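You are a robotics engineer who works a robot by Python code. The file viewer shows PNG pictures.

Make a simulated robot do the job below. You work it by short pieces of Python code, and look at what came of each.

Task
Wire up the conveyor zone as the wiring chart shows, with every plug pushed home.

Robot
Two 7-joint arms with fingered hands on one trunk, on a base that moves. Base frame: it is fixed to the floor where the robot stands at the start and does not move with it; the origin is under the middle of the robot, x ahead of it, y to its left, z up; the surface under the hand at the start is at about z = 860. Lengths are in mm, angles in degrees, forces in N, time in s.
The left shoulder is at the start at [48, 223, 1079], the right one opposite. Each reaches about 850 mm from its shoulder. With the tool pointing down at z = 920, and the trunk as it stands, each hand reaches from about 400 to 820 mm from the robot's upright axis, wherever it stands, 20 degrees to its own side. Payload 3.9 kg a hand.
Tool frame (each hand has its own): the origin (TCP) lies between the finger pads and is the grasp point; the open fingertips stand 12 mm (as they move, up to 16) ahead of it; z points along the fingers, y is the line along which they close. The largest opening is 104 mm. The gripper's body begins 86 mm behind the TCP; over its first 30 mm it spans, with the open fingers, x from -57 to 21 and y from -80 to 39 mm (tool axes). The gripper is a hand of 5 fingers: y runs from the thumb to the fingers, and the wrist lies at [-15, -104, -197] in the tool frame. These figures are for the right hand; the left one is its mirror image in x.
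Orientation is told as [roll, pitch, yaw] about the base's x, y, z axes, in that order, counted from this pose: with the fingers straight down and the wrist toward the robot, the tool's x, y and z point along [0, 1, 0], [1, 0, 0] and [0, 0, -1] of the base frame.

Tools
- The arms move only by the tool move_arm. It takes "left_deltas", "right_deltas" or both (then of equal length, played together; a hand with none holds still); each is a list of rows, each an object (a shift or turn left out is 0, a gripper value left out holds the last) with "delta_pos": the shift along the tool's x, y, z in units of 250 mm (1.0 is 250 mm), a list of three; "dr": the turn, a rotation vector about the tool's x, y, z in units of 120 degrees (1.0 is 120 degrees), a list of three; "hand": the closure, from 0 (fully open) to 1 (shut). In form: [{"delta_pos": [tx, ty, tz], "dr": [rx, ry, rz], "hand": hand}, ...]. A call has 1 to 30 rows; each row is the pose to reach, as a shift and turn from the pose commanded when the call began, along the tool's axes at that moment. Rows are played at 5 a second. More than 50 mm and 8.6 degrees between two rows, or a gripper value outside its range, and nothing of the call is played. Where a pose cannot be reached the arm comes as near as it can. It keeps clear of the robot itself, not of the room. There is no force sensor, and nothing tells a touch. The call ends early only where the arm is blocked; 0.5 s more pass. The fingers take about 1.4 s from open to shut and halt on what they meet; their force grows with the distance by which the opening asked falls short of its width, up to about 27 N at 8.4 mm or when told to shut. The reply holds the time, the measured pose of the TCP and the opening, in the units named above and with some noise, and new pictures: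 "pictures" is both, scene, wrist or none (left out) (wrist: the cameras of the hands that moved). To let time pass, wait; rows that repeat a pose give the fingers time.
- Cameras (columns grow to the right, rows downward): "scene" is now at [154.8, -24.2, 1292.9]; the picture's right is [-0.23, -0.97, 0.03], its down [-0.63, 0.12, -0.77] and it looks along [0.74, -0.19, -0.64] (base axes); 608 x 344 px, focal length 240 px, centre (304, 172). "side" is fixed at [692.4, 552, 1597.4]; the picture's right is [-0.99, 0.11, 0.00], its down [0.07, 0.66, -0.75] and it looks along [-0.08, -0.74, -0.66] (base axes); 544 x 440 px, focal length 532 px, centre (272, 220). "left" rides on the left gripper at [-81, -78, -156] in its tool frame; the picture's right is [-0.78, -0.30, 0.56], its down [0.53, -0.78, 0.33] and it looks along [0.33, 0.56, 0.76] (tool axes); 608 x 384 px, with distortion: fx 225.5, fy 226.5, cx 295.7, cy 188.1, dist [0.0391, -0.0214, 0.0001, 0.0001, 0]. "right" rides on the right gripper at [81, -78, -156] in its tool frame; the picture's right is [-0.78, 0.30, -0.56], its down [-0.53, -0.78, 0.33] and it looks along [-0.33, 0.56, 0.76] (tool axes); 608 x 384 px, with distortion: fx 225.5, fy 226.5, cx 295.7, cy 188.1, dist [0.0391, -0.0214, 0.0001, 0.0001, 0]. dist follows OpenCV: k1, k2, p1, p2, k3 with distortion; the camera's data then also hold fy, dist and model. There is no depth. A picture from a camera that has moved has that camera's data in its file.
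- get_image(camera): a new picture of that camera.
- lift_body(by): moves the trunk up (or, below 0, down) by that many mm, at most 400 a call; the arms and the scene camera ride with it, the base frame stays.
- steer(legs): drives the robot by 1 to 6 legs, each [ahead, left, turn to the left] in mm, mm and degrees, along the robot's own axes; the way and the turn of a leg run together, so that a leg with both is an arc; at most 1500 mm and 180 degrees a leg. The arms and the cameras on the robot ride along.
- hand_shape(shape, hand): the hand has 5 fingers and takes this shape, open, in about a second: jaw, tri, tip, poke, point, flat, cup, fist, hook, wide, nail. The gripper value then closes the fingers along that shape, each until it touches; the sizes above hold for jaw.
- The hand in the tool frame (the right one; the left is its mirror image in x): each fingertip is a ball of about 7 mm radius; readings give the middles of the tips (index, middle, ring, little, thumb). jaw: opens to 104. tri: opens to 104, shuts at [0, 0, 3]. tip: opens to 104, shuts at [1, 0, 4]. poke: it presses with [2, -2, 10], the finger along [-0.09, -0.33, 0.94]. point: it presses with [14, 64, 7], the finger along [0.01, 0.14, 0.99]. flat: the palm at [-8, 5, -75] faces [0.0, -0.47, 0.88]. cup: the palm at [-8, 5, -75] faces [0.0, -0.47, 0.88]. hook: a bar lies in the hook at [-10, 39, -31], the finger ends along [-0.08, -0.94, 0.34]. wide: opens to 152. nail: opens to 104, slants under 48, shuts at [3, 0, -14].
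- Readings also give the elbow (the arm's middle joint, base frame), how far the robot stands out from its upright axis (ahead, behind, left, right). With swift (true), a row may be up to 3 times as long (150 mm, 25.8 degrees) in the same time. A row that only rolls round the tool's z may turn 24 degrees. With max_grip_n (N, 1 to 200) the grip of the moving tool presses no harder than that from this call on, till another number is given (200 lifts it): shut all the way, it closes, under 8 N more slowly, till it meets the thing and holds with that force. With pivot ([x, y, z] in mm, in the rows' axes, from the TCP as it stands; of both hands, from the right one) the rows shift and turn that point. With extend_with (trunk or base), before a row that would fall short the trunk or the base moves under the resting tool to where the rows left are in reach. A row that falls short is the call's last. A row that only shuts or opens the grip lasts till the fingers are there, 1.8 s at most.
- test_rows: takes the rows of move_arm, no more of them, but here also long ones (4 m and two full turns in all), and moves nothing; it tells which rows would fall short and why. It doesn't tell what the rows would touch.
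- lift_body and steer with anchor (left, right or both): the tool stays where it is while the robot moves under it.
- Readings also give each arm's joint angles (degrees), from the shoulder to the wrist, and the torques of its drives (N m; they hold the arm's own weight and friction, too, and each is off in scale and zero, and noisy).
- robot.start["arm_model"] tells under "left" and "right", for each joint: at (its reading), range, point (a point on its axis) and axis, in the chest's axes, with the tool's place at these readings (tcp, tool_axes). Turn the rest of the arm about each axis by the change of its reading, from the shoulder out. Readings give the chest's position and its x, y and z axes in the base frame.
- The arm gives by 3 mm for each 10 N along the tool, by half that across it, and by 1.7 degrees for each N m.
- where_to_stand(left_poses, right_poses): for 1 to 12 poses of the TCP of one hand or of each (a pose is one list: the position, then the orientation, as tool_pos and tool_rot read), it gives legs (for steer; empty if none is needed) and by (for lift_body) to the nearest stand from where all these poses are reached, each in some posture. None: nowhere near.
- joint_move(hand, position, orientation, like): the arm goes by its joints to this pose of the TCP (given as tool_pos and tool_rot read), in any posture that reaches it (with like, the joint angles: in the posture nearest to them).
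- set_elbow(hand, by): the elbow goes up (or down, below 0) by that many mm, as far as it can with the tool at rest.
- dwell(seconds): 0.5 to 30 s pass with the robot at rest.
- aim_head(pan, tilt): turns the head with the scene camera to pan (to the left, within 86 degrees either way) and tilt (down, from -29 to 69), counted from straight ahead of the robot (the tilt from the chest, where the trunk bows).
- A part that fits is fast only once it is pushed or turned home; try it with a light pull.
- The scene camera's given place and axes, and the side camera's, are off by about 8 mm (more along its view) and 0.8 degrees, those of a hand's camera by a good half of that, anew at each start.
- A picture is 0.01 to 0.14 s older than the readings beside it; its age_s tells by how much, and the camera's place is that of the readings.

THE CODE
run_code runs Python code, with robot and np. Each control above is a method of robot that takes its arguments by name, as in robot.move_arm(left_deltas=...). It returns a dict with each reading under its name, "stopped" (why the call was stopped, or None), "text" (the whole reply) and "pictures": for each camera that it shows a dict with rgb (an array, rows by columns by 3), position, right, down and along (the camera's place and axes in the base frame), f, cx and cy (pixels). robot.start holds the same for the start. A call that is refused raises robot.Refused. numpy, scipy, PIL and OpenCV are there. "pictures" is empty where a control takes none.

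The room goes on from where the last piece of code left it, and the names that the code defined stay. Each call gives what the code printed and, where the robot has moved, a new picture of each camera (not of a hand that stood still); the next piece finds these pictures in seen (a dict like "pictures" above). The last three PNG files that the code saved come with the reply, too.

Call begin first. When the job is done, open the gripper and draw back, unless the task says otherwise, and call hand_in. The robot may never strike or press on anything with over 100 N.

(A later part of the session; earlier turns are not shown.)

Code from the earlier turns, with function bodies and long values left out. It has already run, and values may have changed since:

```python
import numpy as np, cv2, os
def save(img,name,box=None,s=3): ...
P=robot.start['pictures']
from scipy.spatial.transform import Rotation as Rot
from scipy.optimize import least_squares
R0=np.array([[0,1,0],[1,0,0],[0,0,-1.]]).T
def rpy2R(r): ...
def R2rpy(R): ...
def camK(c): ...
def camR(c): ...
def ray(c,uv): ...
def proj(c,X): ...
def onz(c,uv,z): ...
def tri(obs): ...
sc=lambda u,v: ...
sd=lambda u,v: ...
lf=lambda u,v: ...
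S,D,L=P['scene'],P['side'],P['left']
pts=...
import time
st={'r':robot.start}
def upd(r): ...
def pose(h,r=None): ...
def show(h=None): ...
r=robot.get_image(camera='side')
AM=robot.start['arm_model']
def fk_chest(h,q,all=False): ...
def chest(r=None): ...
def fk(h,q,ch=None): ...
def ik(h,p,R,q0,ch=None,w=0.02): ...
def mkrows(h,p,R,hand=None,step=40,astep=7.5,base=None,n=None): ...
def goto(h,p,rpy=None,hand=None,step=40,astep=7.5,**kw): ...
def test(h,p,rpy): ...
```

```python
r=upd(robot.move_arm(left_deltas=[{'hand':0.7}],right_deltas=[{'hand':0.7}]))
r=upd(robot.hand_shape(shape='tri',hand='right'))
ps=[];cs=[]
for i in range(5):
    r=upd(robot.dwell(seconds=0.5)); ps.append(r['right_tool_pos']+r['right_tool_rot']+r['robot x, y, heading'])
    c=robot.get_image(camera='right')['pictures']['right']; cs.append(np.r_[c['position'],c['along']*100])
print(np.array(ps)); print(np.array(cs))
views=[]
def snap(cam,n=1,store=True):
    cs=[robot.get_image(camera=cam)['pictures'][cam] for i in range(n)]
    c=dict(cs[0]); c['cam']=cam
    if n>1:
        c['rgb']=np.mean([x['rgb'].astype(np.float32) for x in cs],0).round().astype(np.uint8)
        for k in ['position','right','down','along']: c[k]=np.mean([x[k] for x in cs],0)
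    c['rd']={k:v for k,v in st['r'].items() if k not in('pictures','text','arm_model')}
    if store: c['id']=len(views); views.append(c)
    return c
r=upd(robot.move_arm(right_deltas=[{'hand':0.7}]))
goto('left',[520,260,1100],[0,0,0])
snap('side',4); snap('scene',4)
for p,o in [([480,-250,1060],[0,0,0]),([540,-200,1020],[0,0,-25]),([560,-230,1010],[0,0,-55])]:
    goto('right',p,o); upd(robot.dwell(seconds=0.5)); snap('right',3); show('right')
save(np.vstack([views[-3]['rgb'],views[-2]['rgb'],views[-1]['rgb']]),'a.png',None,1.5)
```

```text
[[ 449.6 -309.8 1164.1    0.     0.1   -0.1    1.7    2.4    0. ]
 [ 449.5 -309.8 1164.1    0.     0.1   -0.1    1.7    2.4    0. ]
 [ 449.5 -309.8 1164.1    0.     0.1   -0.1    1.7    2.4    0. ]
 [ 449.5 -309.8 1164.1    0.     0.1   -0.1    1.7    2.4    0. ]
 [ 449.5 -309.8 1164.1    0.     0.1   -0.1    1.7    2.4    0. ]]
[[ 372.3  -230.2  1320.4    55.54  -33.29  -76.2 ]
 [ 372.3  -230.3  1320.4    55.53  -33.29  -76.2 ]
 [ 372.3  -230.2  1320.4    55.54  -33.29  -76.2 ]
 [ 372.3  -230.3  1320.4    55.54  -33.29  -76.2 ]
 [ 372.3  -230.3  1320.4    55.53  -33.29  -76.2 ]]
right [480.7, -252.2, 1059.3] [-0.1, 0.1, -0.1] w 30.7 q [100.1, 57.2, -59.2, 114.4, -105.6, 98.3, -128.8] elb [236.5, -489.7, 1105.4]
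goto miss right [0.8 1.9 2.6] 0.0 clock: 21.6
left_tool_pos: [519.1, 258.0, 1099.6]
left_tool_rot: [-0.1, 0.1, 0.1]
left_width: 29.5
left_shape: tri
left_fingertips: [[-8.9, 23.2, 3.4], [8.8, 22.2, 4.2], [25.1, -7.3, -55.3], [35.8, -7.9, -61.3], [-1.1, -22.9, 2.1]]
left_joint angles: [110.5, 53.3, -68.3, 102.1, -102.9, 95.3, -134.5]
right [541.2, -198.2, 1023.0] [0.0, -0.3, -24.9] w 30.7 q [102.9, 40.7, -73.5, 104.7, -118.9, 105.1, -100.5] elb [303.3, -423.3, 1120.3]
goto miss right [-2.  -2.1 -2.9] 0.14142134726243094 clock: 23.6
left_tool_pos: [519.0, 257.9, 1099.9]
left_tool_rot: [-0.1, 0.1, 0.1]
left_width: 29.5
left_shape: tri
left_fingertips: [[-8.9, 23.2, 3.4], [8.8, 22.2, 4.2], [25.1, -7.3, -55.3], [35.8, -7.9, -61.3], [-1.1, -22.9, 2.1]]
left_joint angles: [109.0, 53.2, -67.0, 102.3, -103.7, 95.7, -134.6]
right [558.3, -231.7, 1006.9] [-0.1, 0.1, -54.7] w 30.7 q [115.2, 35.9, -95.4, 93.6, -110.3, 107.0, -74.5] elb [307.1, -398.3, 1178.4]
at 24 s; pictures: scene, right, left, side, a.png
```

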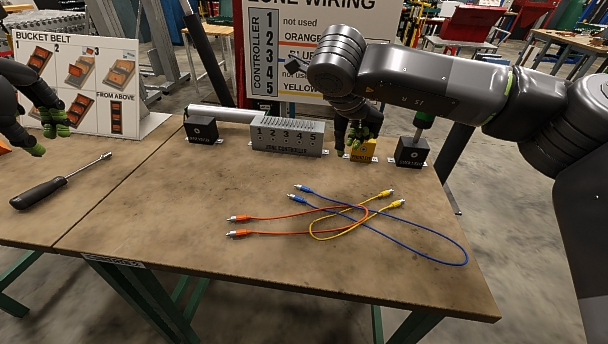

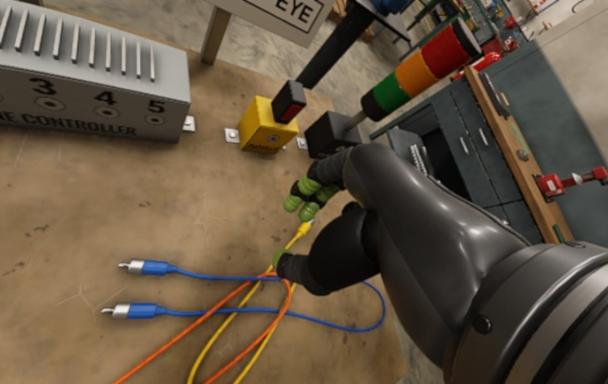

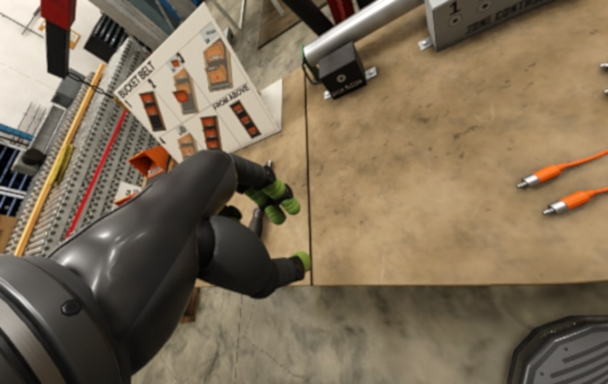

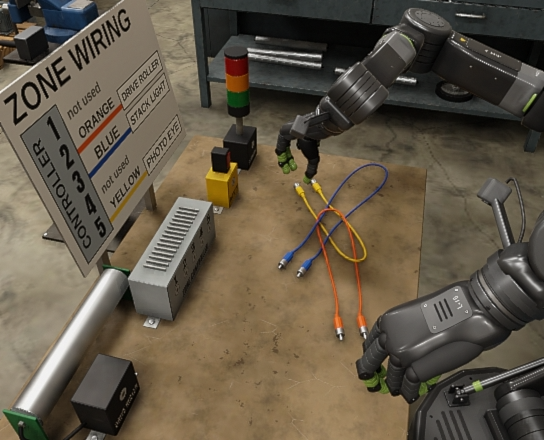

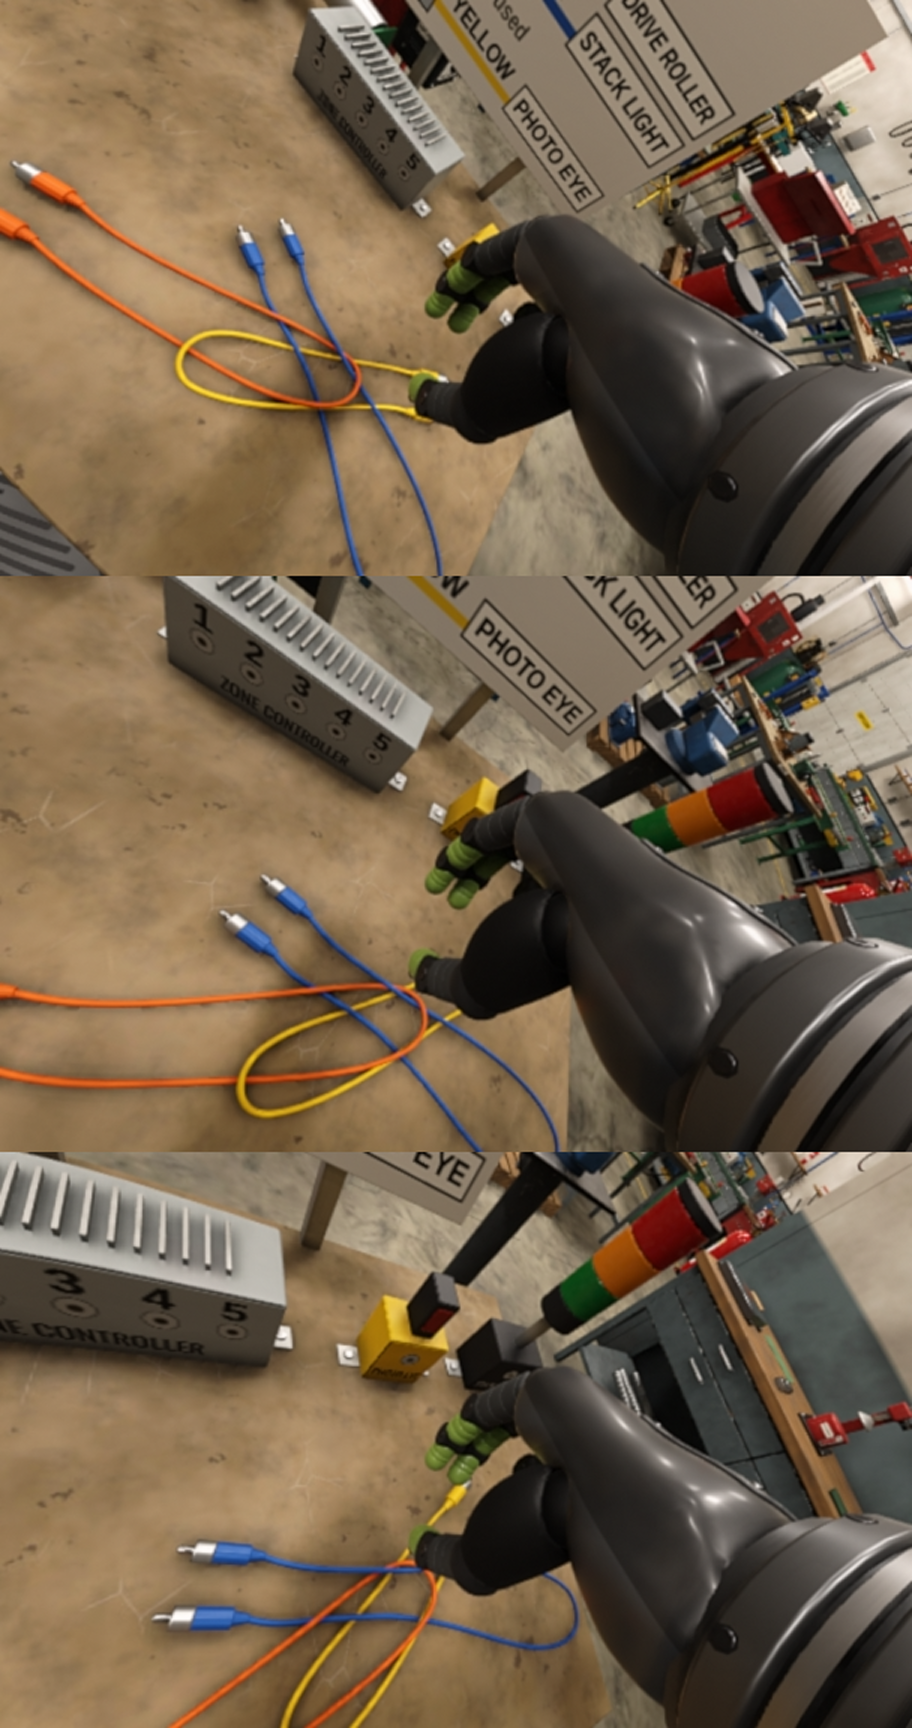

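```python
cmd={}
def goto(h,p,rpy=None,hand=None,step=40,astep=7.5,**kw):
    R=(cmd[h][1] if h in cmd else pose(h)[1]) if rpy is None else (rpy if np.shape(rpy)==(3,3) else rpy2R(rpy))
    p=np.array(p,float)
    while True:
        base=cmd.get(h) or pose(h)
        rows=mkrows(h,p,R,hand,step,astep,base=base)
        r=upd(robot.move_arm(**{h+'_deltas':rows[:30]},**kw))
        row=rows[:30][-1]
        cmd[h]=(base[0]+base[1]@np.array(row['delta_pos'])*250, base[1]@Rot.from_rotvec(np.radians(np.array(row['dr'])*120)).as_matrix())
        if r['stopped']: cmd.pop(h); print(r['text'])
        if len(rows)<=30 or r['stopped']: break
    pp,RR=pose(h); e=np.linalg.norm(pp-p); ea=np.degrees(Rot.from_matrix(RR@R.T).magnitude())
    if e>6 or ea>1.5:
        print('goto miss',h,pp-p,ea, r['text'][-600:]); cmd.pop(h,None)
    return r
for p,o in [([570,-150,1000],[0,0,-45]),([540,-100,990],[0,-15,-20]),([520,-120,1000],[15,0,-10]),([500,-200,990],[-10,-10,-35]),([480,-300,1020],[0,0,-70]),([500,-330,1000],[0,-10,-40]),([470,-330,1020],[0,-15,0]),([450,-330,1100],[0,0,0])]:
    goto('right',p,o); upd(robot.dwell(seconds=0.5)); snap('right',3); show('right'); print('   err',pose('right')[0]-p, st['r']['chest position'])
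    if len(views)%3==0: snap('scene',3)
for p,o in [([540,150,1060],[0,0,0]),([600,120,1010],[0,0,20]),([560,60,1000],[0,-15,0]),([580,100,1000],[-15,0,-15]),([600,180,1010],[10,-10,40]),([620,200,1030],[0,-20,0]),([540,30,1030],[0,0,15]),([520,200,1100],[0,0,0])]:
    goto('left',p,o); upd(robot.dwell(seconds=0.5)); snap('left',3); show('left'); print('   err',pose('left')[0]-p, st['r']['chest position'])
    if len(views)%3==0: snap('scene',3)
def mosaic(vs,name,cols=3,s=0.8):
    ims=[]
    for v in vs:
        im=np.zeros((440,608,3),np.uint8); a=v['rgb']; im[:a.shape[0],:a.shape[1]]=a; cv2.putText(im,str(v.get('id','')),(5,430),0,1,(255,255,255),2); ims.append(im)
    while len(ims)%cols: ims.append(np.zeros_like(ims[0]))
    save(np.vstack([np.hstack(ims[i:i+cols]) for i in range(0,len(ims),cols)]),name,None,s)
mosaic([v for v in views if v['cam']=='right'][3:],'a.png'); mosaic([v for v in views if v['cam']=='left'],'b.png')
```

```text
right [571.8, -149.4, 1000.5] [0.1, 0.0, -45.2] w 30.7 q [117.8, 25.4, -100.8, 89.9, -106.6, 99.3, -74.9] elb [329.6, -345.0, 1199.1]
   err [1.8 0.6 0.5] [5.0, 1.2, 1095.7]
right [542.1, -98.9, 990.9] [0.2, -14.9, -20.2] w 30.7 q [119.3, 26.9, -104.3, 111.3, -123.1, 91.5, -75.3] elb [321.1, -353.2, 1204.6]
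   err [2.1 1.1 0.9] [4.8, 1.3, 1095.7]
right [521.2, -120.5, 1001.0] [14.8, 0.1, -10.2] w 30.7 q [116.4, 44.8, -96.0, 113.5, -108.9, 72.7, -91.6] elb [276.3, -438.8, 1174.9]
   err [ 1.2 -0.5  1. ] [4.7, 0.7, 1095.7]
right [500.5, -198.8, 991.4] [-9.7, -10.1, -35.1] w 30.7 q [126.7, 33.3, -109.5, 113.5, -110.0, 102.9, -74.3] elb [297.6, -387.7, 1219.8]
   err [0.5 1.2 1.4] [7.9, 0.7, 1090.1]
right [480.3, -298.4, 1020.4] [0.0, 0.0, -70.3] w 30.7 q [137.7, 44.8, -117.6, 107.2, -93.8, 105.7, -58.5] elb [236.3, -440.7, 1237.9]
   err [0.3 1.6 0.4] [9.0, 0.2, 1088.4]
right [500.0, -329.5, 1000.8] [0.2, -9.9, -40.2] w 30.7 q [139.6, 57.2, -122.6, 119.8, -115.8, 89.1, -81.5] elb [195.3, -489.7, 1205.4]
   err [0.  0.5 0.8] [7.9, 0.3, 1088.6]
right [470.7, -328.3, 1020.0] [0.3, -15.3, -0.2] w 30.7 q [144.4, 81.7, -118.7, 128.0, -112.9, 64.4, -128.1] elb [96.0, -544.8, 1124.8]
   err [0.7 1.7 0. ] [7.3, -0.1, 1088.6]
right [450.8, -329.9, 1101.5] [0.1, -0.1, -0.4] w 30.7 q [150.2, 70.1, -110.6, 111.9, -87.2, 82.8, -139.1] elb [132.4, -524.9, 1185.0]
   err [0.8 0.1 1.5] [7.6, 0.1, 1088.6]
left [539.5, 150.8, 1059.3] [0.0, 0.1, 0.1] w 29.5 q [108.2, 39.2, -72.4, 101.8, -109.3, 94.5, -121.3] elb [307.3, 416.1, 1141.2]
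   err [-0.5  0.8 -0.7] [7.8, -0.5, 1088.6]
left [598.9, 121.6, 1009.5] [-0.2, -0.2, 19.6] w 29.5 q [105.4, 26.9, -79.3, 88.4, -120.0, 97.0, -104.4] elb [340.5, 356.5, 1134.4]
   err [-1.1  1.6 -0.5] [8.9, -1.7, 1088.2]
left [560.5, 60.7, 999.8] [0.1, -14.9, -0.4] w 29.5 q [103.2, 30.1, -82.2, 109.4, -132.4, 87.5, -102.9] elb [337.6, 371.0, 1115.1]
   err [ 0.5  0.7 -0.2] [8.7, -1.8, 1088.2]
left [580.0, 102.8, 999.5] [-14.8, -0.4, -15.4] w 29.5 q [98.1, 39.6, -72.7, 93.7, -101.9, 70.3, -135.7] elb [310.8, 417.5, 1094.8]
   err [ 0.   2.8 -0.5] [8.8, -1.3, 1088.2]
left [600.4, 181.4, 1009.4] [10.0, -9.8, 39.7] w 29.5 q [112.1, 23.5, -94.7, 84.7, -122.6, 107.5, -90.5] elb [339.6, 335.2, 1168.3]
   err [ 0.4  1.4 -0.6] [6.1, -1.0, 1092.8]
left [619.8, 202.0, 1030.3] [-0.1, -19.9, -0.2] w 29.5 q [110.0, 48.8, -90.6, 104.1, -128.5, 66.2, -116.2] elb [268.7, 455.1, 1140.9]
   err [-0.2  2.   0.3] [6.8, -1.4, 1091.6]
left [538.5, 32.3, 1029.7] [-0.1, -0.1, 15.0] w 29.5 q [116.2, 18.6, -88.1, 94.1, -108.8, 96.1, -92.4] elb [346.0, 308.0, 1189.1]
   err [-1.5  2.3 -0.3] [7.7, -1.1, 1088.3]
left [519.4, 204.4, 1099.7] [0.0, -0.2, -0.1] w 29.5 q [119.9, 48.0, -80.1, 103.1, -99.6, 91.2, -125.9] elb [258.4, 452.7, 1178.8]
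   err [-0.6  4.4 -0.3] [7.4, -1.2, 1088.4]
at 57 s; pictures: scene, right, left, side, a.png, b.png
```

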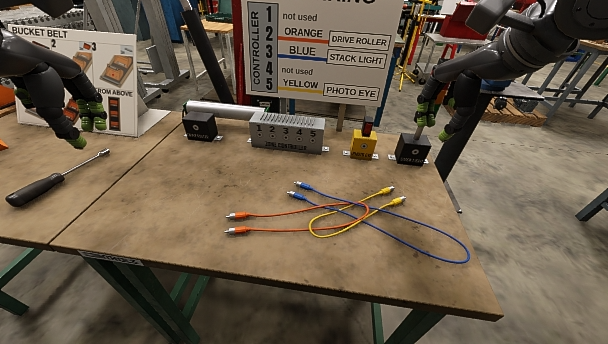

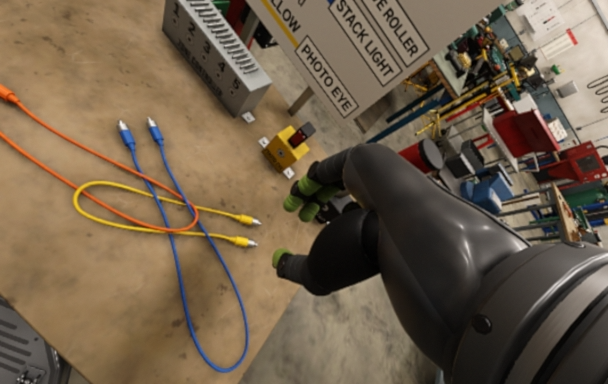

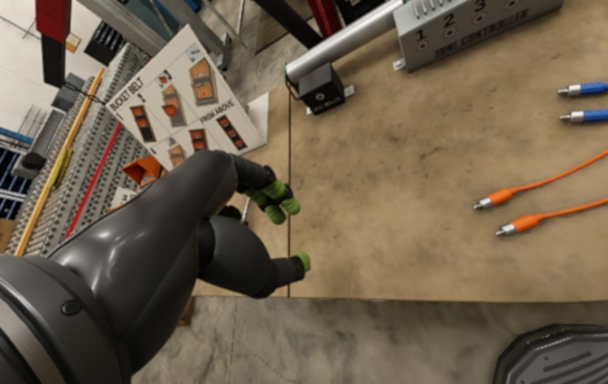

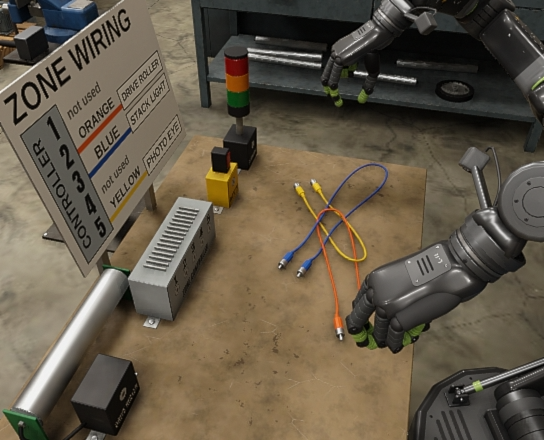

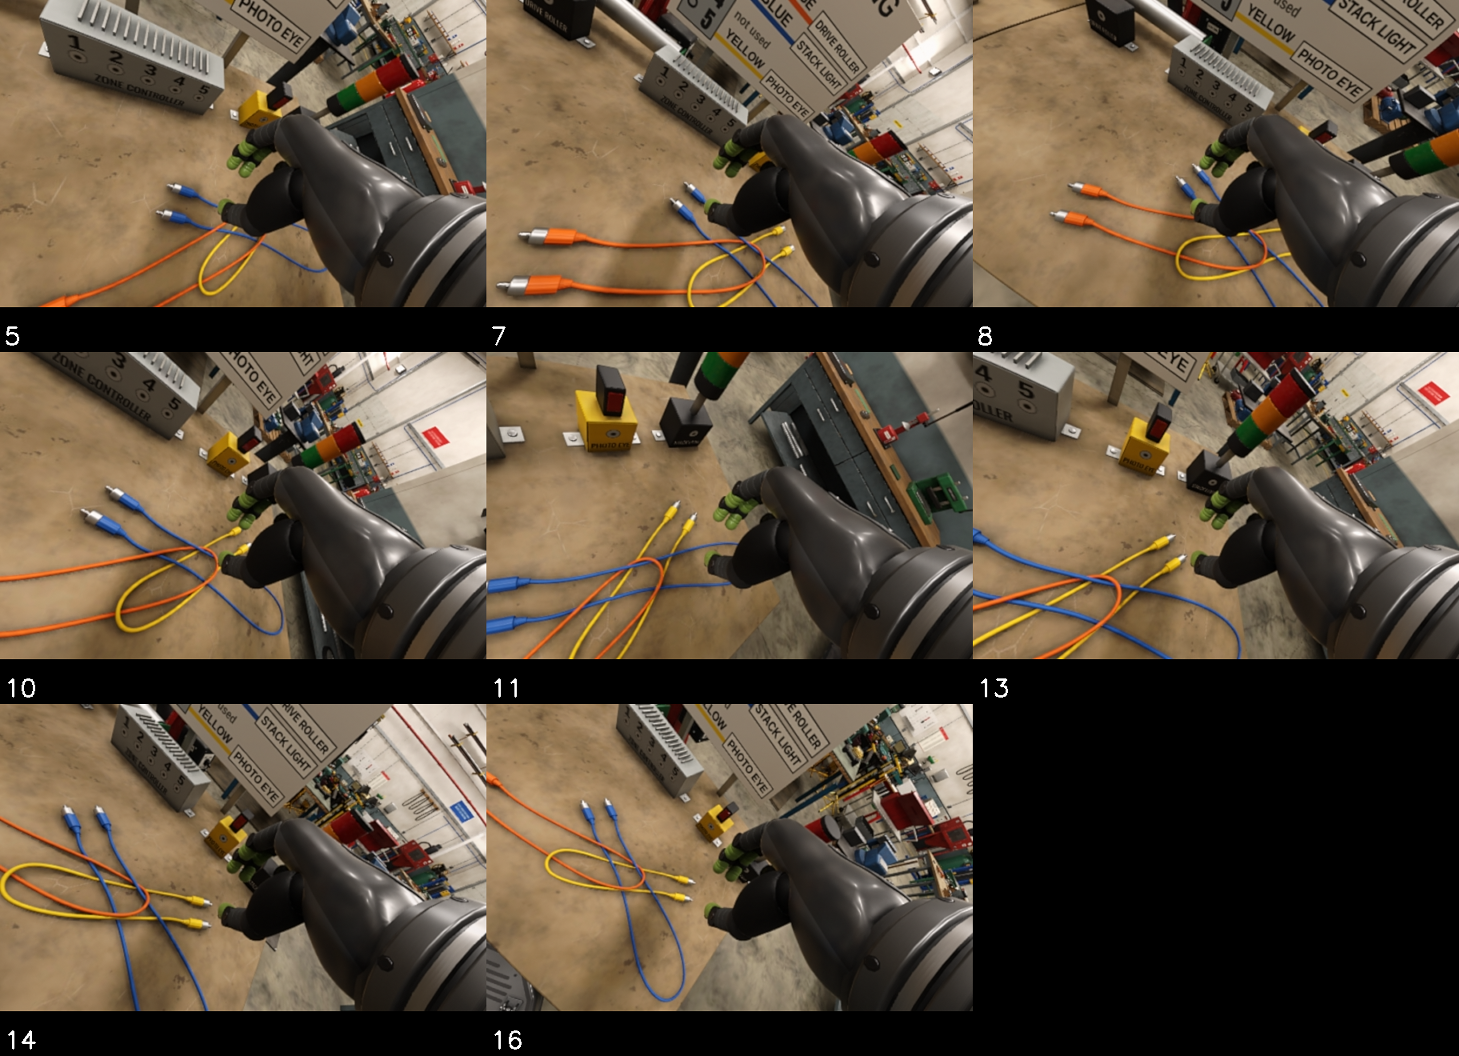

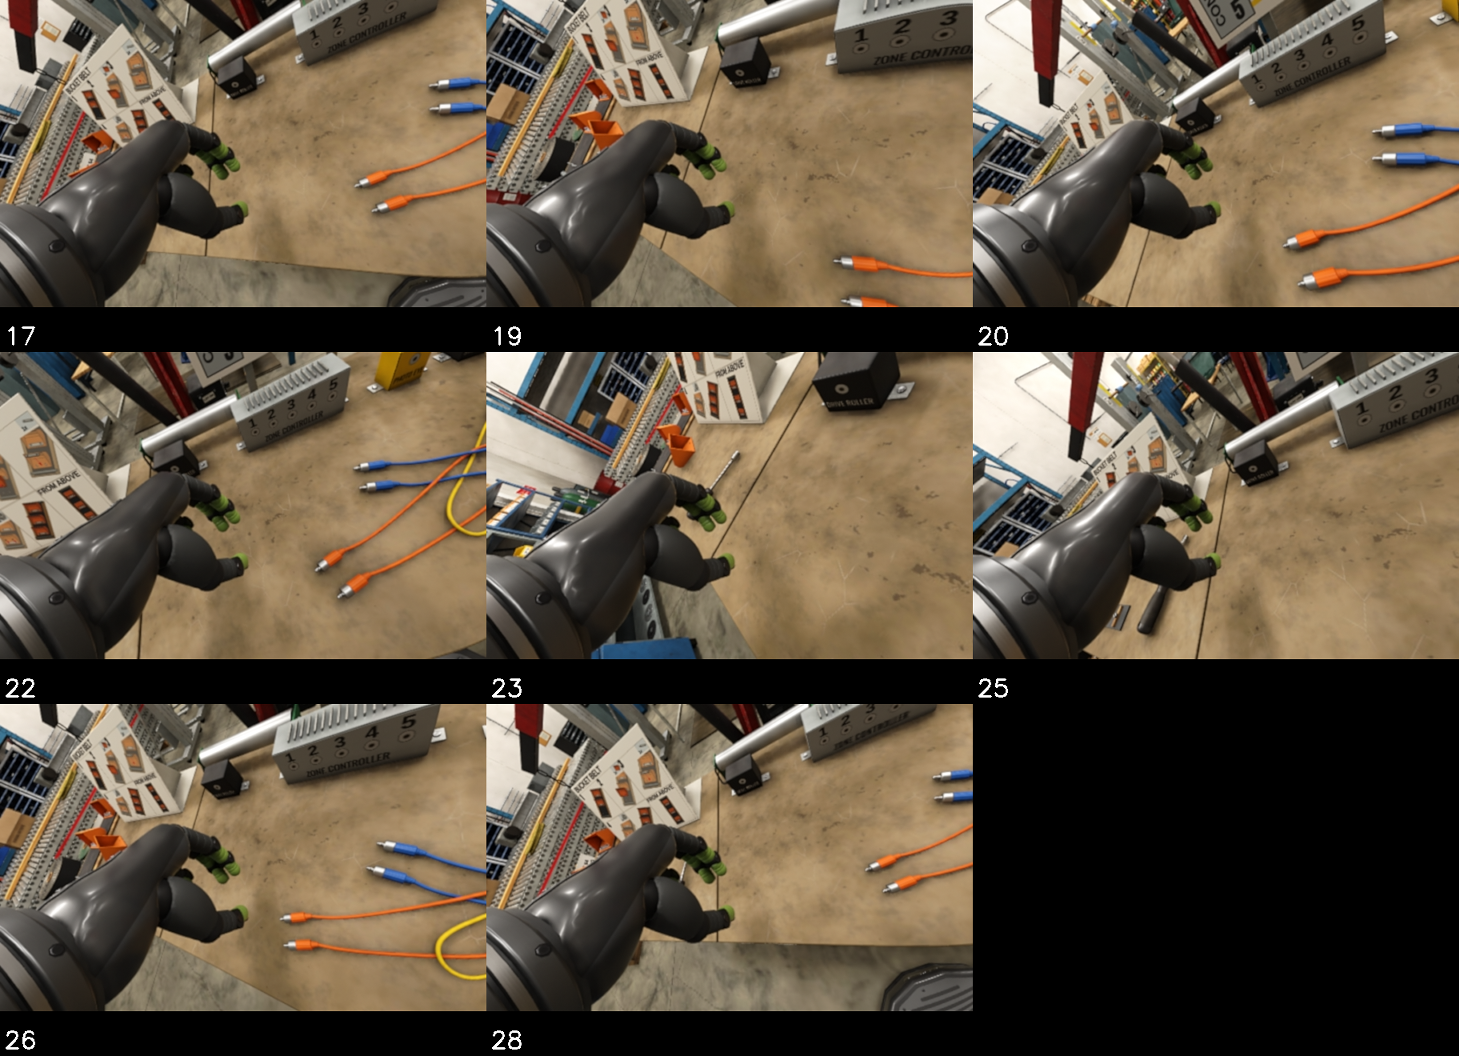

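```python
# hand-eye corrections (in camera frame): rot vec (rad), trans (mm)
HE={'left':np.zeros(6),'right':np.zeros(6),'scene':np.zeros(6),'side':np.zeros(6)}
def corr(c,x):
    R=camR(c); d=dict(c); Rn=R@Rot.from_rotvec(x[:3]).as_matrix()
    d['position']=np.array(c['position'])+R@x[3:]; d['right'],d['down'],d['along']=Rn.T; return d
def cal(c): return corr(c,HE[c['cam']])
def fproj(c,X):
    K,d=camK(c); Xc=(np.asarray(X,float)-c['position'])@camR(c)
    z=np.maximum(Xc[...,2],1e-3); x=Xc[...,0]/z;y=Xc[...,1]/z;r2=x*x+y*y; r2c=np.minimum(r2,3.2)
    k=1+d[0]*r2c+d[1]*r2c*r2c
    xd=x*k+2*d[2]*x*y+d[3]*(r2+2*x*x); yd=y*k+d[2]*(r2+2*y*y)+2*d[3]*x*y
    return np.stack([K[0,0]*xd+K[0,2],K[1,1]*yd+K[1,2]],-1)
def rect(c,o,eu,ev,nu,nv,img=None,interp=cv2.INTER_CUBIC):
    U,V=np.meshgrid(np.arange(nu),np.arange(nv)); X=np.array(o,float)+U[...,None]*np.array(eu,float)+V[...,None]*np.array(ev,float)
    uv=np.clip(fproj(c,X),-1e4,1e4).astype(np.float32)
    return cv2.remap(c['rgb'] if img is None else img,uv[...,0],uv[...,1],interp)
handmask={}
m=np.ones((384,608),np.uint8); cv2.fillPoly(m,[np.array([[265,245],[275,190],[305,150],[350,135],[400,140],[530,230],[608,225],[608,384],[425,384],[370,295],[310,305],[265,280]])],0); handmask['right']=m
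m=np.ones((384,608),np.uint8); cv2.fillPoly(m,[np.array([[320,245],[310,195],[280,155],[230,140],[190,145],[55,245],[0,245],[0,384],[145,384],[205,295],[265,308],[320,280]])],0); handmask['left']=m
def tablemask(c):
    hsv=cv2.cvtColor(cv2.GaussianBlur(c['rgb'],(0,0),1),cv2.COLOR_RGB2HSV)
    m=((hsv[...,0]>=9)&(hsv[...,0]<=24)&(hsv[...,1]>55)&(hsv[...,1]<145)&(hsv[...,2]>55)).astype(np.uint8)
    m=cv2.morphologyEx(m,cv2.MORPH_CLOSE,np.ones((2,2),np.uint8))
    m=cv2.erode(m,np.ones((5,5),np.uint8))
    if c['cam'] in handmask: m=m*handmask[c['cam']]
    m[:3]=0;m[-3:]=0;m[:,:3]=0;m[:,-3:]=0
    return m
ZT=870.
GX0,GY0,NX,NY=900,400,650,950
def trect(c,z):
    a=(np.array([GX0,GY0,z]),[0,-1,0],[-1,0,0],NY,NX)
    g=np.log(cv2.cvtColor(c['rgb'],cv2.COLOR_RGB2GRAY).astype(np.float32)+10)
    G=rect(c,*a,img=g); M=rect(c,*a,img=tablemask(c),interp=cv2.INTER_NEAREST).astype(np.float32)
    nb=lambda s: cv2.GaussianBlur(G*M,(0,0),s)/(cv2.GaussianBlur(M,(0,0),s)+1e-6)
    return (nb(1.2)-nb(6))*M,M
ims=[rect(views[i],[GX0,GY0,ZT],[0,-1,0],[-1,0,0],NY,NX) for i in (5,26)]
hp=[np.repeat(np.clip(trect(views[i],ZT)[0]*1500+128,0,255).astype(np.uint8)[...,None],3,2) for i in (5,26)]
save(np.vstack([np.hstack(ims),np.hstack(hp)]),'a.png',None,0.85)
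```

```text
at 57 s; pictures: a.png
```

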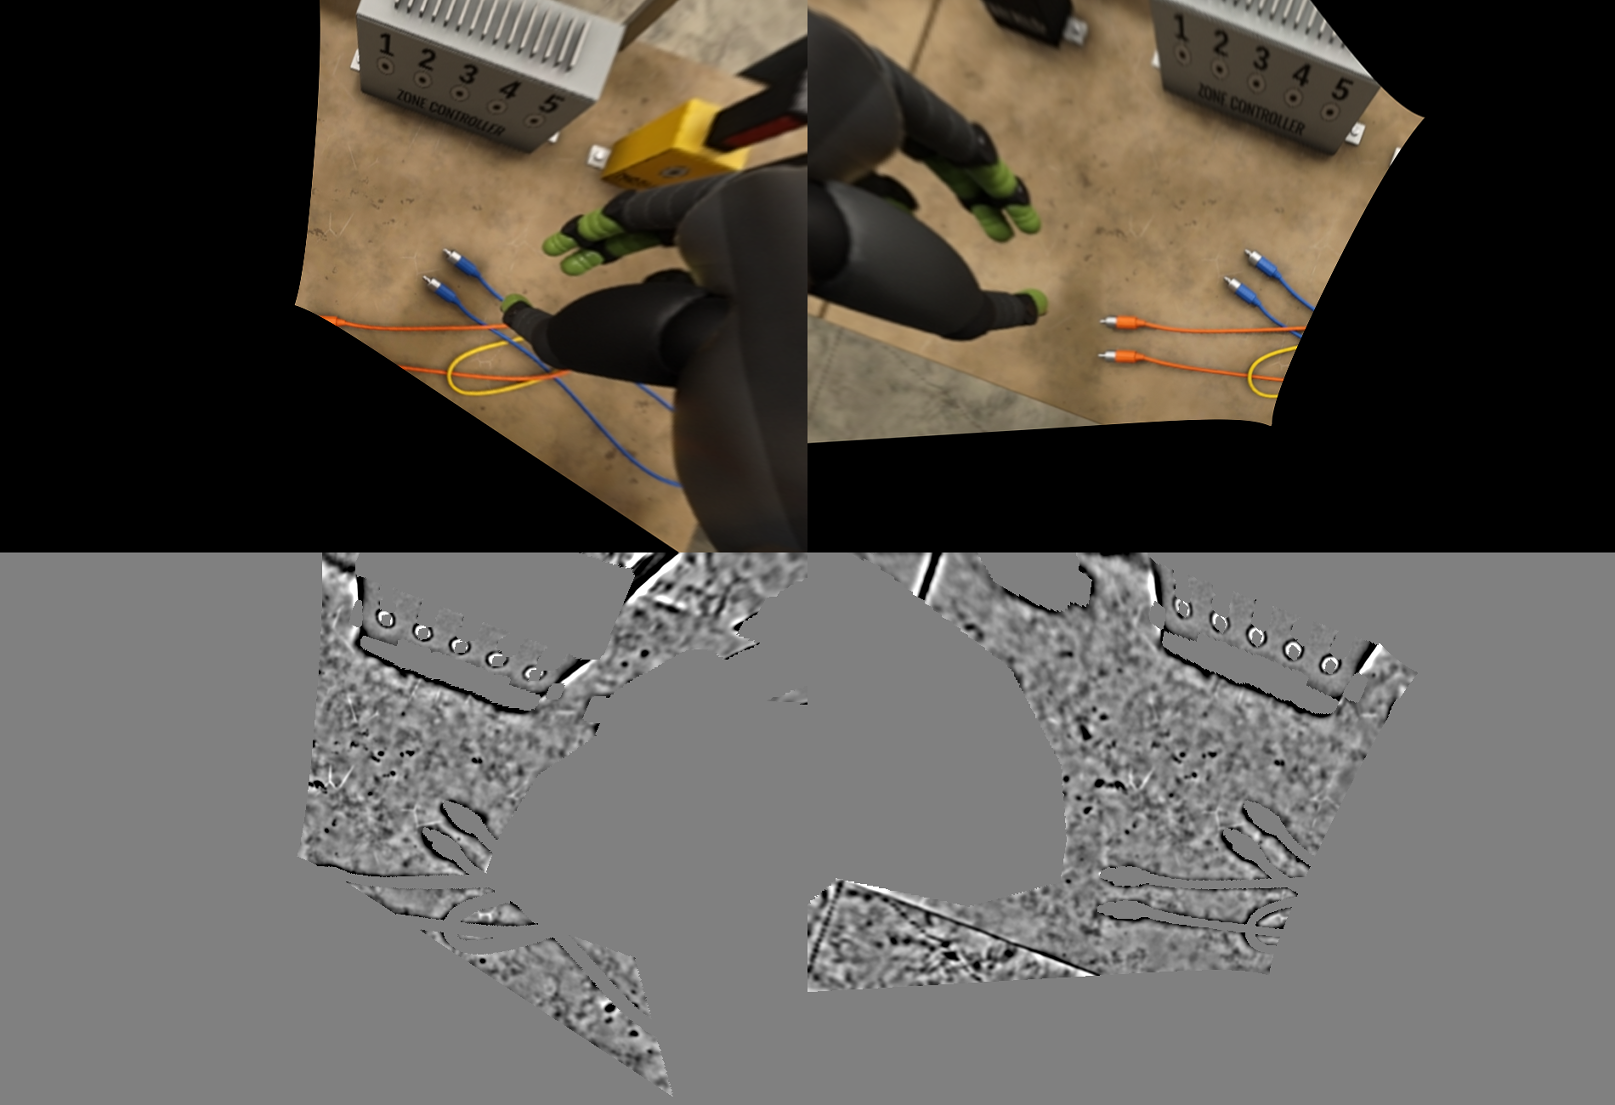

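```python
import scipy.sparse as sp
nT=np.array([0.935,-0.354,0]); sT=np.array([0.354,0.935,0])
U,V=np.meshgrid(np.arange(NY),np.arange(NX)); XX=GX0-V; YY=GY0-U
nn=XX*nT[0]+YY*nT[1]; ss=XX*sT[0]+YY*sT[1]
poly=((nn>365)&(nn<725)&(ss>-255)&(ss<450)).astype(np.float32)
def trect(c,z):
    a=(np.array([GX0,GY0,z]),[0,-1,0],[-1,0,0],NY,NX)
    g=np.log(cv2.cvtColor(c['rgb'],cv2.COLOR_RGB2GRAY).astype(np.float32)+10)
    G=rect(c,*a,img=g); M=rect(c,*a,img=tablemask(c),interp=cv2.INTER_NEAREST).astype(np.float32)*poly
    M=cv2.erode(M,np.ones((5,5),np.uint8))
    nb=lambda s: cv2.GaussianBlur(G*M,(0,0),s)/(cv2.GaussianBlur(M,(0,0),s)+1e-6)
    return np.clip(nb(1.2)-nb(6),-.12,.12)*M,M
def subpix(C):
    j,i=np.unravel_index(np.argmax(C),C.shape)
    if i in(0,C.shape[1]-1) or j in (0,C.shape[0]-1): return None
    dx=.5*(C[j,i-1]-C[j,i+1])/(C[j,i-1]-2*C[j,i]+C[j,i+1]); dy=.5*(C[j-1,i]-C[j+1,i])/(C[j-1,i]-2*C[j,i]+C[j+1,i])
    return i+dx,j+dy,C[j,i]
def matchall(cams,z,sr,hw=24,thr=0.55):
    RR=[trect(c,z) for c in cams]; pts=[];obs=[]
    for v0 in range(hw+sr,NX-hw-sr,32):
        for u0 in range(hw+sr,NY-hw-sr,32):
            X=np.array([GX0-v0,GY0-u0,z]); cand=[]
            for k,(G,M) in enumerate(RR):
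                if M[v0-hw:v0+hw+1,u0-hw:u0+hw+1].mean()>0.85:
                    d=X-cams[k]['position']; cand.append((np.linalg.norm(d)**2/abs(d[2])/cams[k]['f'],k))
            if len(cand)<3: continue
            cand.sort(); k0=cand[0][1]; T=RR[k0][0][v0-hw:v0+hw+1,u0-hw:u0+hw+1].astype(np.float32)
            o=[(k0,fproj(cams[k0],X))]
            for _,k in cand[1:]:
                s=subpix(cv2.matchTemplate(RR[k][0][v0-hw-sr:v0+hw+sr+1,u0-hw-sr:u0+hw+sr+1].astype(np.float32),T,cv2.TM_CCOEFF_NORMED))
                if s and s[2]>thr: o.append((k,fproj(cams[k],X-np.array([s[1]-sr,s[0]-sr,0]))))
            if len(o)>=3:
                obs+=[(k,len(pts),uv) for k,uv in o]; pts.append(X[:2])
    return np.array(pts,float),obs
names=['left','right','scene','side']
def BA(vs,pts,obs,z0,dv0,sig_t=0.7,sig_r=0.1):
    nv=len(vs); npnt=len(pts)
    ok=np.array([o[0] for o in obs]); op=np.array([o[1] for o in obs]); ouv=np.array([o[2] for o in obs])
    sc6=np.array([1e-3]*3+[1]*3)
    def unpack(x): return x[:24].reshape(4,6)*sc6,x[24],x[25:25+6*nv].reshape(nv,6)*sc6,x[25+6*nv:].reshape(-1,2)
    def f(x):
        he,z,dv,P=unpack(x); P3=np.c_[P,np.full(npnt,z)]; res=np.zeros((len(obs),2))
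        for k,v in enumerate(vs):
            c=corr(corr(v,he[names.index(v['cam'])]),dv[k]); m=ok==k
            res[m]=fproj(c,P3[op[m]])-ouv[m]
        res/=0.25
        nr=np.linalg.norm(res,axis=1,keepdims=True)+1e-9; res=res/nr*np.sqrt(4*np.log1p(nr**2/4))
        return np.r_[res.ravel(),(dv/np.array([np.radians(sig_r)]*3+[sig_t]*3)).ravel(),(he/np.array([np.radians(0.8)]*3+[8]*3)).ravel()]
    x0=np.r_[(np.array([HE[n] for n in names])/sc6).ravel(),z0,(dv0/sc6).ravel(),pts.ravel()]
    Sp=sp.lil_matrix((2*len(obs)+6*nv+24,len(x0)),dtype=int)
    for i,(k,p,_) in enumerate(obs):
        h=names.index(vs[k]['cam'])
        cols=list(range(6*h,6*h+6))+[24]+list(range(25+6*k,31+6*k))+[25+6*nv+2*p,26+6*nv+2*p]
        Sp[2*i,cols]=1;Sp[2*i+1,cols]=1
    for i in range(6*nv): Sp[2*len(obs)+i,25+i]=1
    for i in range(24): Sp[2*len(obs)+6*nv+i,i]=1
    from scipy.optimize._numdiff import approx_derivative, group_columns
    Sp=Sp.tocsr(); grp=group_columns(Sp)
    x=x0; lam=1e-3; r=f(x)
    for it in range(25):
        J=approx_derivative(f,x,method='2-point',abs_step=1e-4,f0=r,sparsity=(Sp,grp)); H=(J.T@J).toarray(); g=J.T@r
        for _ in range(8):
            dx=-np.linalg.solve(H+lam*np.eye(len(x)),g); rn=f(x+dx)
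            if rn@rn<r@r: break
            lam*=10
        imp=r@r-rn@rn; x=x+dx; r=rn; lam/=10
        if imp<0.05: break
    sd_=np.sqrt(np.diag(np.linalg.inv(H)))
    print('rms px',np.sqrt(np.mean(r[:2*len(obs)]**2))*.25,'its',it,'sd',sd_[:25].round(2))
    return unpack(x)
vs=list(views); dv=np.zeros((len(vs),6))
t0=time.time()
for sr in (20,6,4):
    cams=[corr(cal(v),dv[k]) for k,v in enumerate(vs)]
    pts,obs=matchall(cams,ZT,sr); print(len(pts),len(obs),np.bincount([o[0] for o in obs]))
    he,ZT,dv,P=BA(vs,pts,obs,ZT,dv)
    for n,x in zip(names,he): HE[n]=x.copy(); print(n,np.degrees(x[:3]),x[3:])
    print('ZT',ZT,time.time()-t0)
for v,d in zip(vs,dv): print(v['id'],v['cam'],np.degrees(d[:3]),camR(v)@d[3:])
```

```text
143 2207 [111 120  69  38  28  36 119  46  74 117  32  30 121  21  52 121  70  86 122  63  54 117  73  43 119  53  61 120  91]
rms px 0.09828538317977067 its 12 sd [1.17 1.04 1.25 0.84 0.83 0.87 1.11 1.01 1.22 0.81 0.75 0.87 0.71 1.34 1.12 0.82 1.08 1.04 1.86 2.13 2.05 1.5  1.36 1.76 1.21]
left [-0.55  0.37 -0.07] [ 6.43 -4.47 -0.04]
right [-0.08 -0.31  0.03] [ 3.3  -0.16  1.06]
scene [-0.52  0.22 -0.98] [4.95 3.26 9.27]
side [-0.13 -0.06 -0.28] [2.59 3.21 2.39]
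ZT 860.5678109348794 25.639785289764404
142 2321 [116 132  72  39  27  36 131  50  78 128  28  29 131  23  51 131  73  88 132  68  58 120  74  46 132  53  57 126  92]
rms px 0.07740519696424598 its 5 sd [1.15 1.02 1.24 0.84 0.82 0.86 1.09 1.   1.21 0.8  0.75 0.87 0.7  1.32 1.11 0.81 1.07 1.03 1.85 2.12 2.04 1.48 1.34 1.74 1.21]
left [-0.48  0.37 -0.05] [ 6.21 -4.39 -0.08]
right [-0.1  -0.28  0.08] [ 3.16 -0.29  0.77]
scene [-0.56  0.26 -0.95] [4.35 2.66 9.32]
side [-0.14  0.   -0.25] [1.49 2.94 2.1 ]
ZT 860.8347150756549 43.46576976776123
142 2327 [114 133  73  39  27  36 133  49  76 129  28  29 133  21  50 134  72  87 133  68  59 122  74  44 134  51  59 129  91]
rms px 0.07654338089521726 its 6 sd [1.15 1.02 1.24 0.84 0.82 0.86 1.09 1.   1.21 0.81 0.75 0.87 0.7  1.33 1.11 0.81 1.07 1.04 1.85 2.12 2.04 1.49 1.34 1.74 1.21]
left [-0.48  0.37 -0.06] [ 6.15 -4.29 -0.1 ]
right [-0.09 -0.28  0.07] [ 3.13 -0.24  0.71]
scene [-0.57  0.26 -0.95] [4.35 2.6  9.2 ]
side [-0.13 -0.01 -0.26] [1.66 3.17 1.99]
ZT 860.8025133578194 62.096495389938354
0 side [-0. -0. -0.] [-0.01  0.01 -0.03]
1 scene [ 0.01 -0.   -0.01] [0.02 0.04 0.  ]
2 right [0.04 0.04 0.04] [ 0.19 -0.16 -0.22]
3 right [-0.02 -0.    0.05] [-0.1  -0.23  0.37]
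4 right [ 0.07  0.07 -0.05] [ 0.39 -0.75  0.  ]
5 right [-0.12  0.04  0.06] [ 0.21  0.21 -0.99]
6 scene [ 0.01 -0.   -0.  ] [-0.05 -0.05 -0.06]
7 right [ 0.02 -0.02  0.06] [-0.65 -0.17  0.85]
8 right [ 0.09 -0.07 -0.01] [0.26 0.39 0.27]
9 scene [-0.    0.01 -0.01] [ 0.02  0.03 -0.04]
10 right [ 0.02  0.04 -0.03] [-0.58  0.38  0.75]
11 right [-0.05 -0.05 -0.13] [-0.56  0.28  0.16]
12 scene [-0.   -0.    0.01] [-0.    0.   -0.03]
13 right [ 0.02 -0.05  0.03] [ 0.89 -0.03 -0.74]
14 right [-0.07  0.05  0.02] [ 0.23 -0.19 -0.62]
15 scene [-0.   -0.   -0.01] [-0.05  0.01  0.02]
16 right [-0.   -0.06 -0.05] [-0.51  0.37  0.23]
17 left [ 0.   -0.08 -0.02] [ 0.47 -0.55  0.29]
18 scene [-0.01  0.   -0.01] [0.06 0.01 0.11]
19 left [ 0.09 -0.03 -0.01] [ 0.6  -0.35 -0.4 ]
20 left [-0.01 -0.04  0.05] [-0.15  0.76  0.3 ]
21 scene [-0.    0.01 -0.  ] [0.03 0.03 0.01]
22 left [-0.02  0.04 -0.02] [-0.24  0.5   0.48]
23 left [-0.06  0.03  0.05] [-0.53  0.08 -0.12]
24 scene [-0.    0.    0.01] [ 0.04 -0.04 -0.03]
25 left [-0.    0.03 -0.04] [0.35 0.11 0.35]
26 left [-0.03  0.04 -0.02] [-0.15 -1.05  0.24]
27 scene [-0. -0.  0.] [-0.03 -0.08 -0.04]
28 left [0.03 0.01 0.02] [-0.14  0.46 -1.13]
at 57 s; pictures: none, as the robot has not moved
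```

```python
cams=[corr(cal(v),dv[k]) for k,v in enumerate(vs)]
def makemap(cams):
    acc=np.zeros((NX,NY));W=np.zeros((NX,NY))
    for c in cams:
        G,M=trect(c,ZT); d=np.stack([XX-c['position'][0],YY-c['position'][1],np.full(XX.shape,ZT-c['position'][2])],-1)
        res=(d**2).sum(-1)/abs(d[...,2])/c['f']; w=cv2.GaussianBlur(M,(0,0),3)*M/res**3
        acc+=G*w;W+=w
    return (acc/(W+1e-9)).astype(np.float32),(W>1e-4).astype(np.float32)
MAP,MAPM=makemap(cams)
def locate(c,sr=12,hw=24,sig_t=3,sig_r=0.4,verbose=True):
    c0=cal(c); x=np.zeros(6)
    for s_ in (sr,4):
        cc=corr(c0,x); G,M=trect(cc,ZT); X3=[];UV=[]
        for v0 in range(hw+s_,NX-hw-s_,20):
            for u0 in range(hw+s_,NY-hw-s_,20):
                sl=np.s_[v0-hw:v0+hw+1,u0-hw:u0+hw+1]
                if (M[sl]*MAPM[sl]).mean()<0.8: continue
                s=subpix(cv2.matchTemplate(G[v0-hw-s_:v0+hw+s_+1,u0-hw-s_:u0+hw+s_+1].astype(np.float32),MAP[sl],cv2.TM_CCOEFF_NORMED))
                if s and s[2]>0.55:
                    X=np.array([GX0-v0,GY0-u0,ZT]); X3.append(X); UV.append(fproj(cc,X-np.array([s[1]-s_,s[0]-s_,0])))
        if len(X3)<6:
            print('locate: few',c['cam'],len(X3)); return c0
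        X3=np.array(X3);UV=np.array(UV)
        def f(y):
            res=(fproj(corr(c0,y),X3)-UV)/0.3; nr=np.linalg.norm(res,axis=1,keepdims=True)+1e-9; res=res/nr*np.sqrt(4*np.log1p(nr**2/4))
            return np.r_[res.ravel(),y[:3]/np.radians(sig_r),y[3:]/sig_t]
        x=least_squares(lambda y:np.r_[((fproj(corr(c0,y),X3)-UV)/0.3).ravel(),y[:3]/np.radians(sig_r),y[3:]/sig_t],x,loss='soft_l1',x_scale=[1e-3]*3+[1]*3).x
        x=least_squares(f,x,x_scale=[1e-3]*3+[1]*3).x
    cc=corr(c0,x); cc['dx']=x
    if verbose: print('locate',c['cam'],len(X3),'med',np.median(np.linalg.norm(fproj(cc,X3)-UV,axis=1)).round(2),'rot',camR(c0)@np.degrees(x[:3]),'t',camR(c0)@x[3:])
    return cc
def grid(im,s,x0,y0,dx,dy,step=10):
    im=im.copy()
    for i in range(im.shape[1]):
        v=x0+dx*i
        if abs(v/step-round(v/step))<abs(dx)/step/2-1e-9 or abs(v/step-round(v/step))<1e-9: cv2.line(im,(i,0),(i,8),(255,255,255),1); cv2.putText(im,str(int(round(v))),(i-12,22),0,0.4,(255,255,255),1)
    for j in range(im.shape[0]):
        v=y0+dy*j
        if abs(v/step-round(v/step))<abs(dy)/step/2-1e-9 or abs(v/step-round(v/step))<1e-9: cv2.line(im,(0,j),(8,j),(255,255,255),1); cv2.putText(im,str(int(round(v))),(10,j+4),0,0.4,(255,255,255),1)
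    return im
def top(c,x,y,z,hx=40,hy=50,s=5):
    return grid(rect(c,[x+hx,y+hy,z],[0,-1/s,0],[-1/s,0,0],2*hy*s,2*hx*s),s,y+hy,x+hx,-1/s,-1/s)
def tile(ims,name,cols=3,s=1):
    ims=list(ims)
    while len(ims)%cols: ims.append(np.zeros_like(ims[0]))
    save(np.vstack([np.hstack(ims[i:i+cols]) for i in range(0,len(ims),cols)]),name,None,s)
tile([top(cams[i],510,30,868) for i in (7,8,20,22,26,0)],'a.png')
tile([top(cams[i],590,-125,868) for i in (3,4,5,10,20,26)],'b.png')
tile([top(cams[i],530,-360,868) for i in (11,13,14,16,1,0)],'c.png')
```

```text
at 57 s; pictures: a.png, b.png, c.png
```

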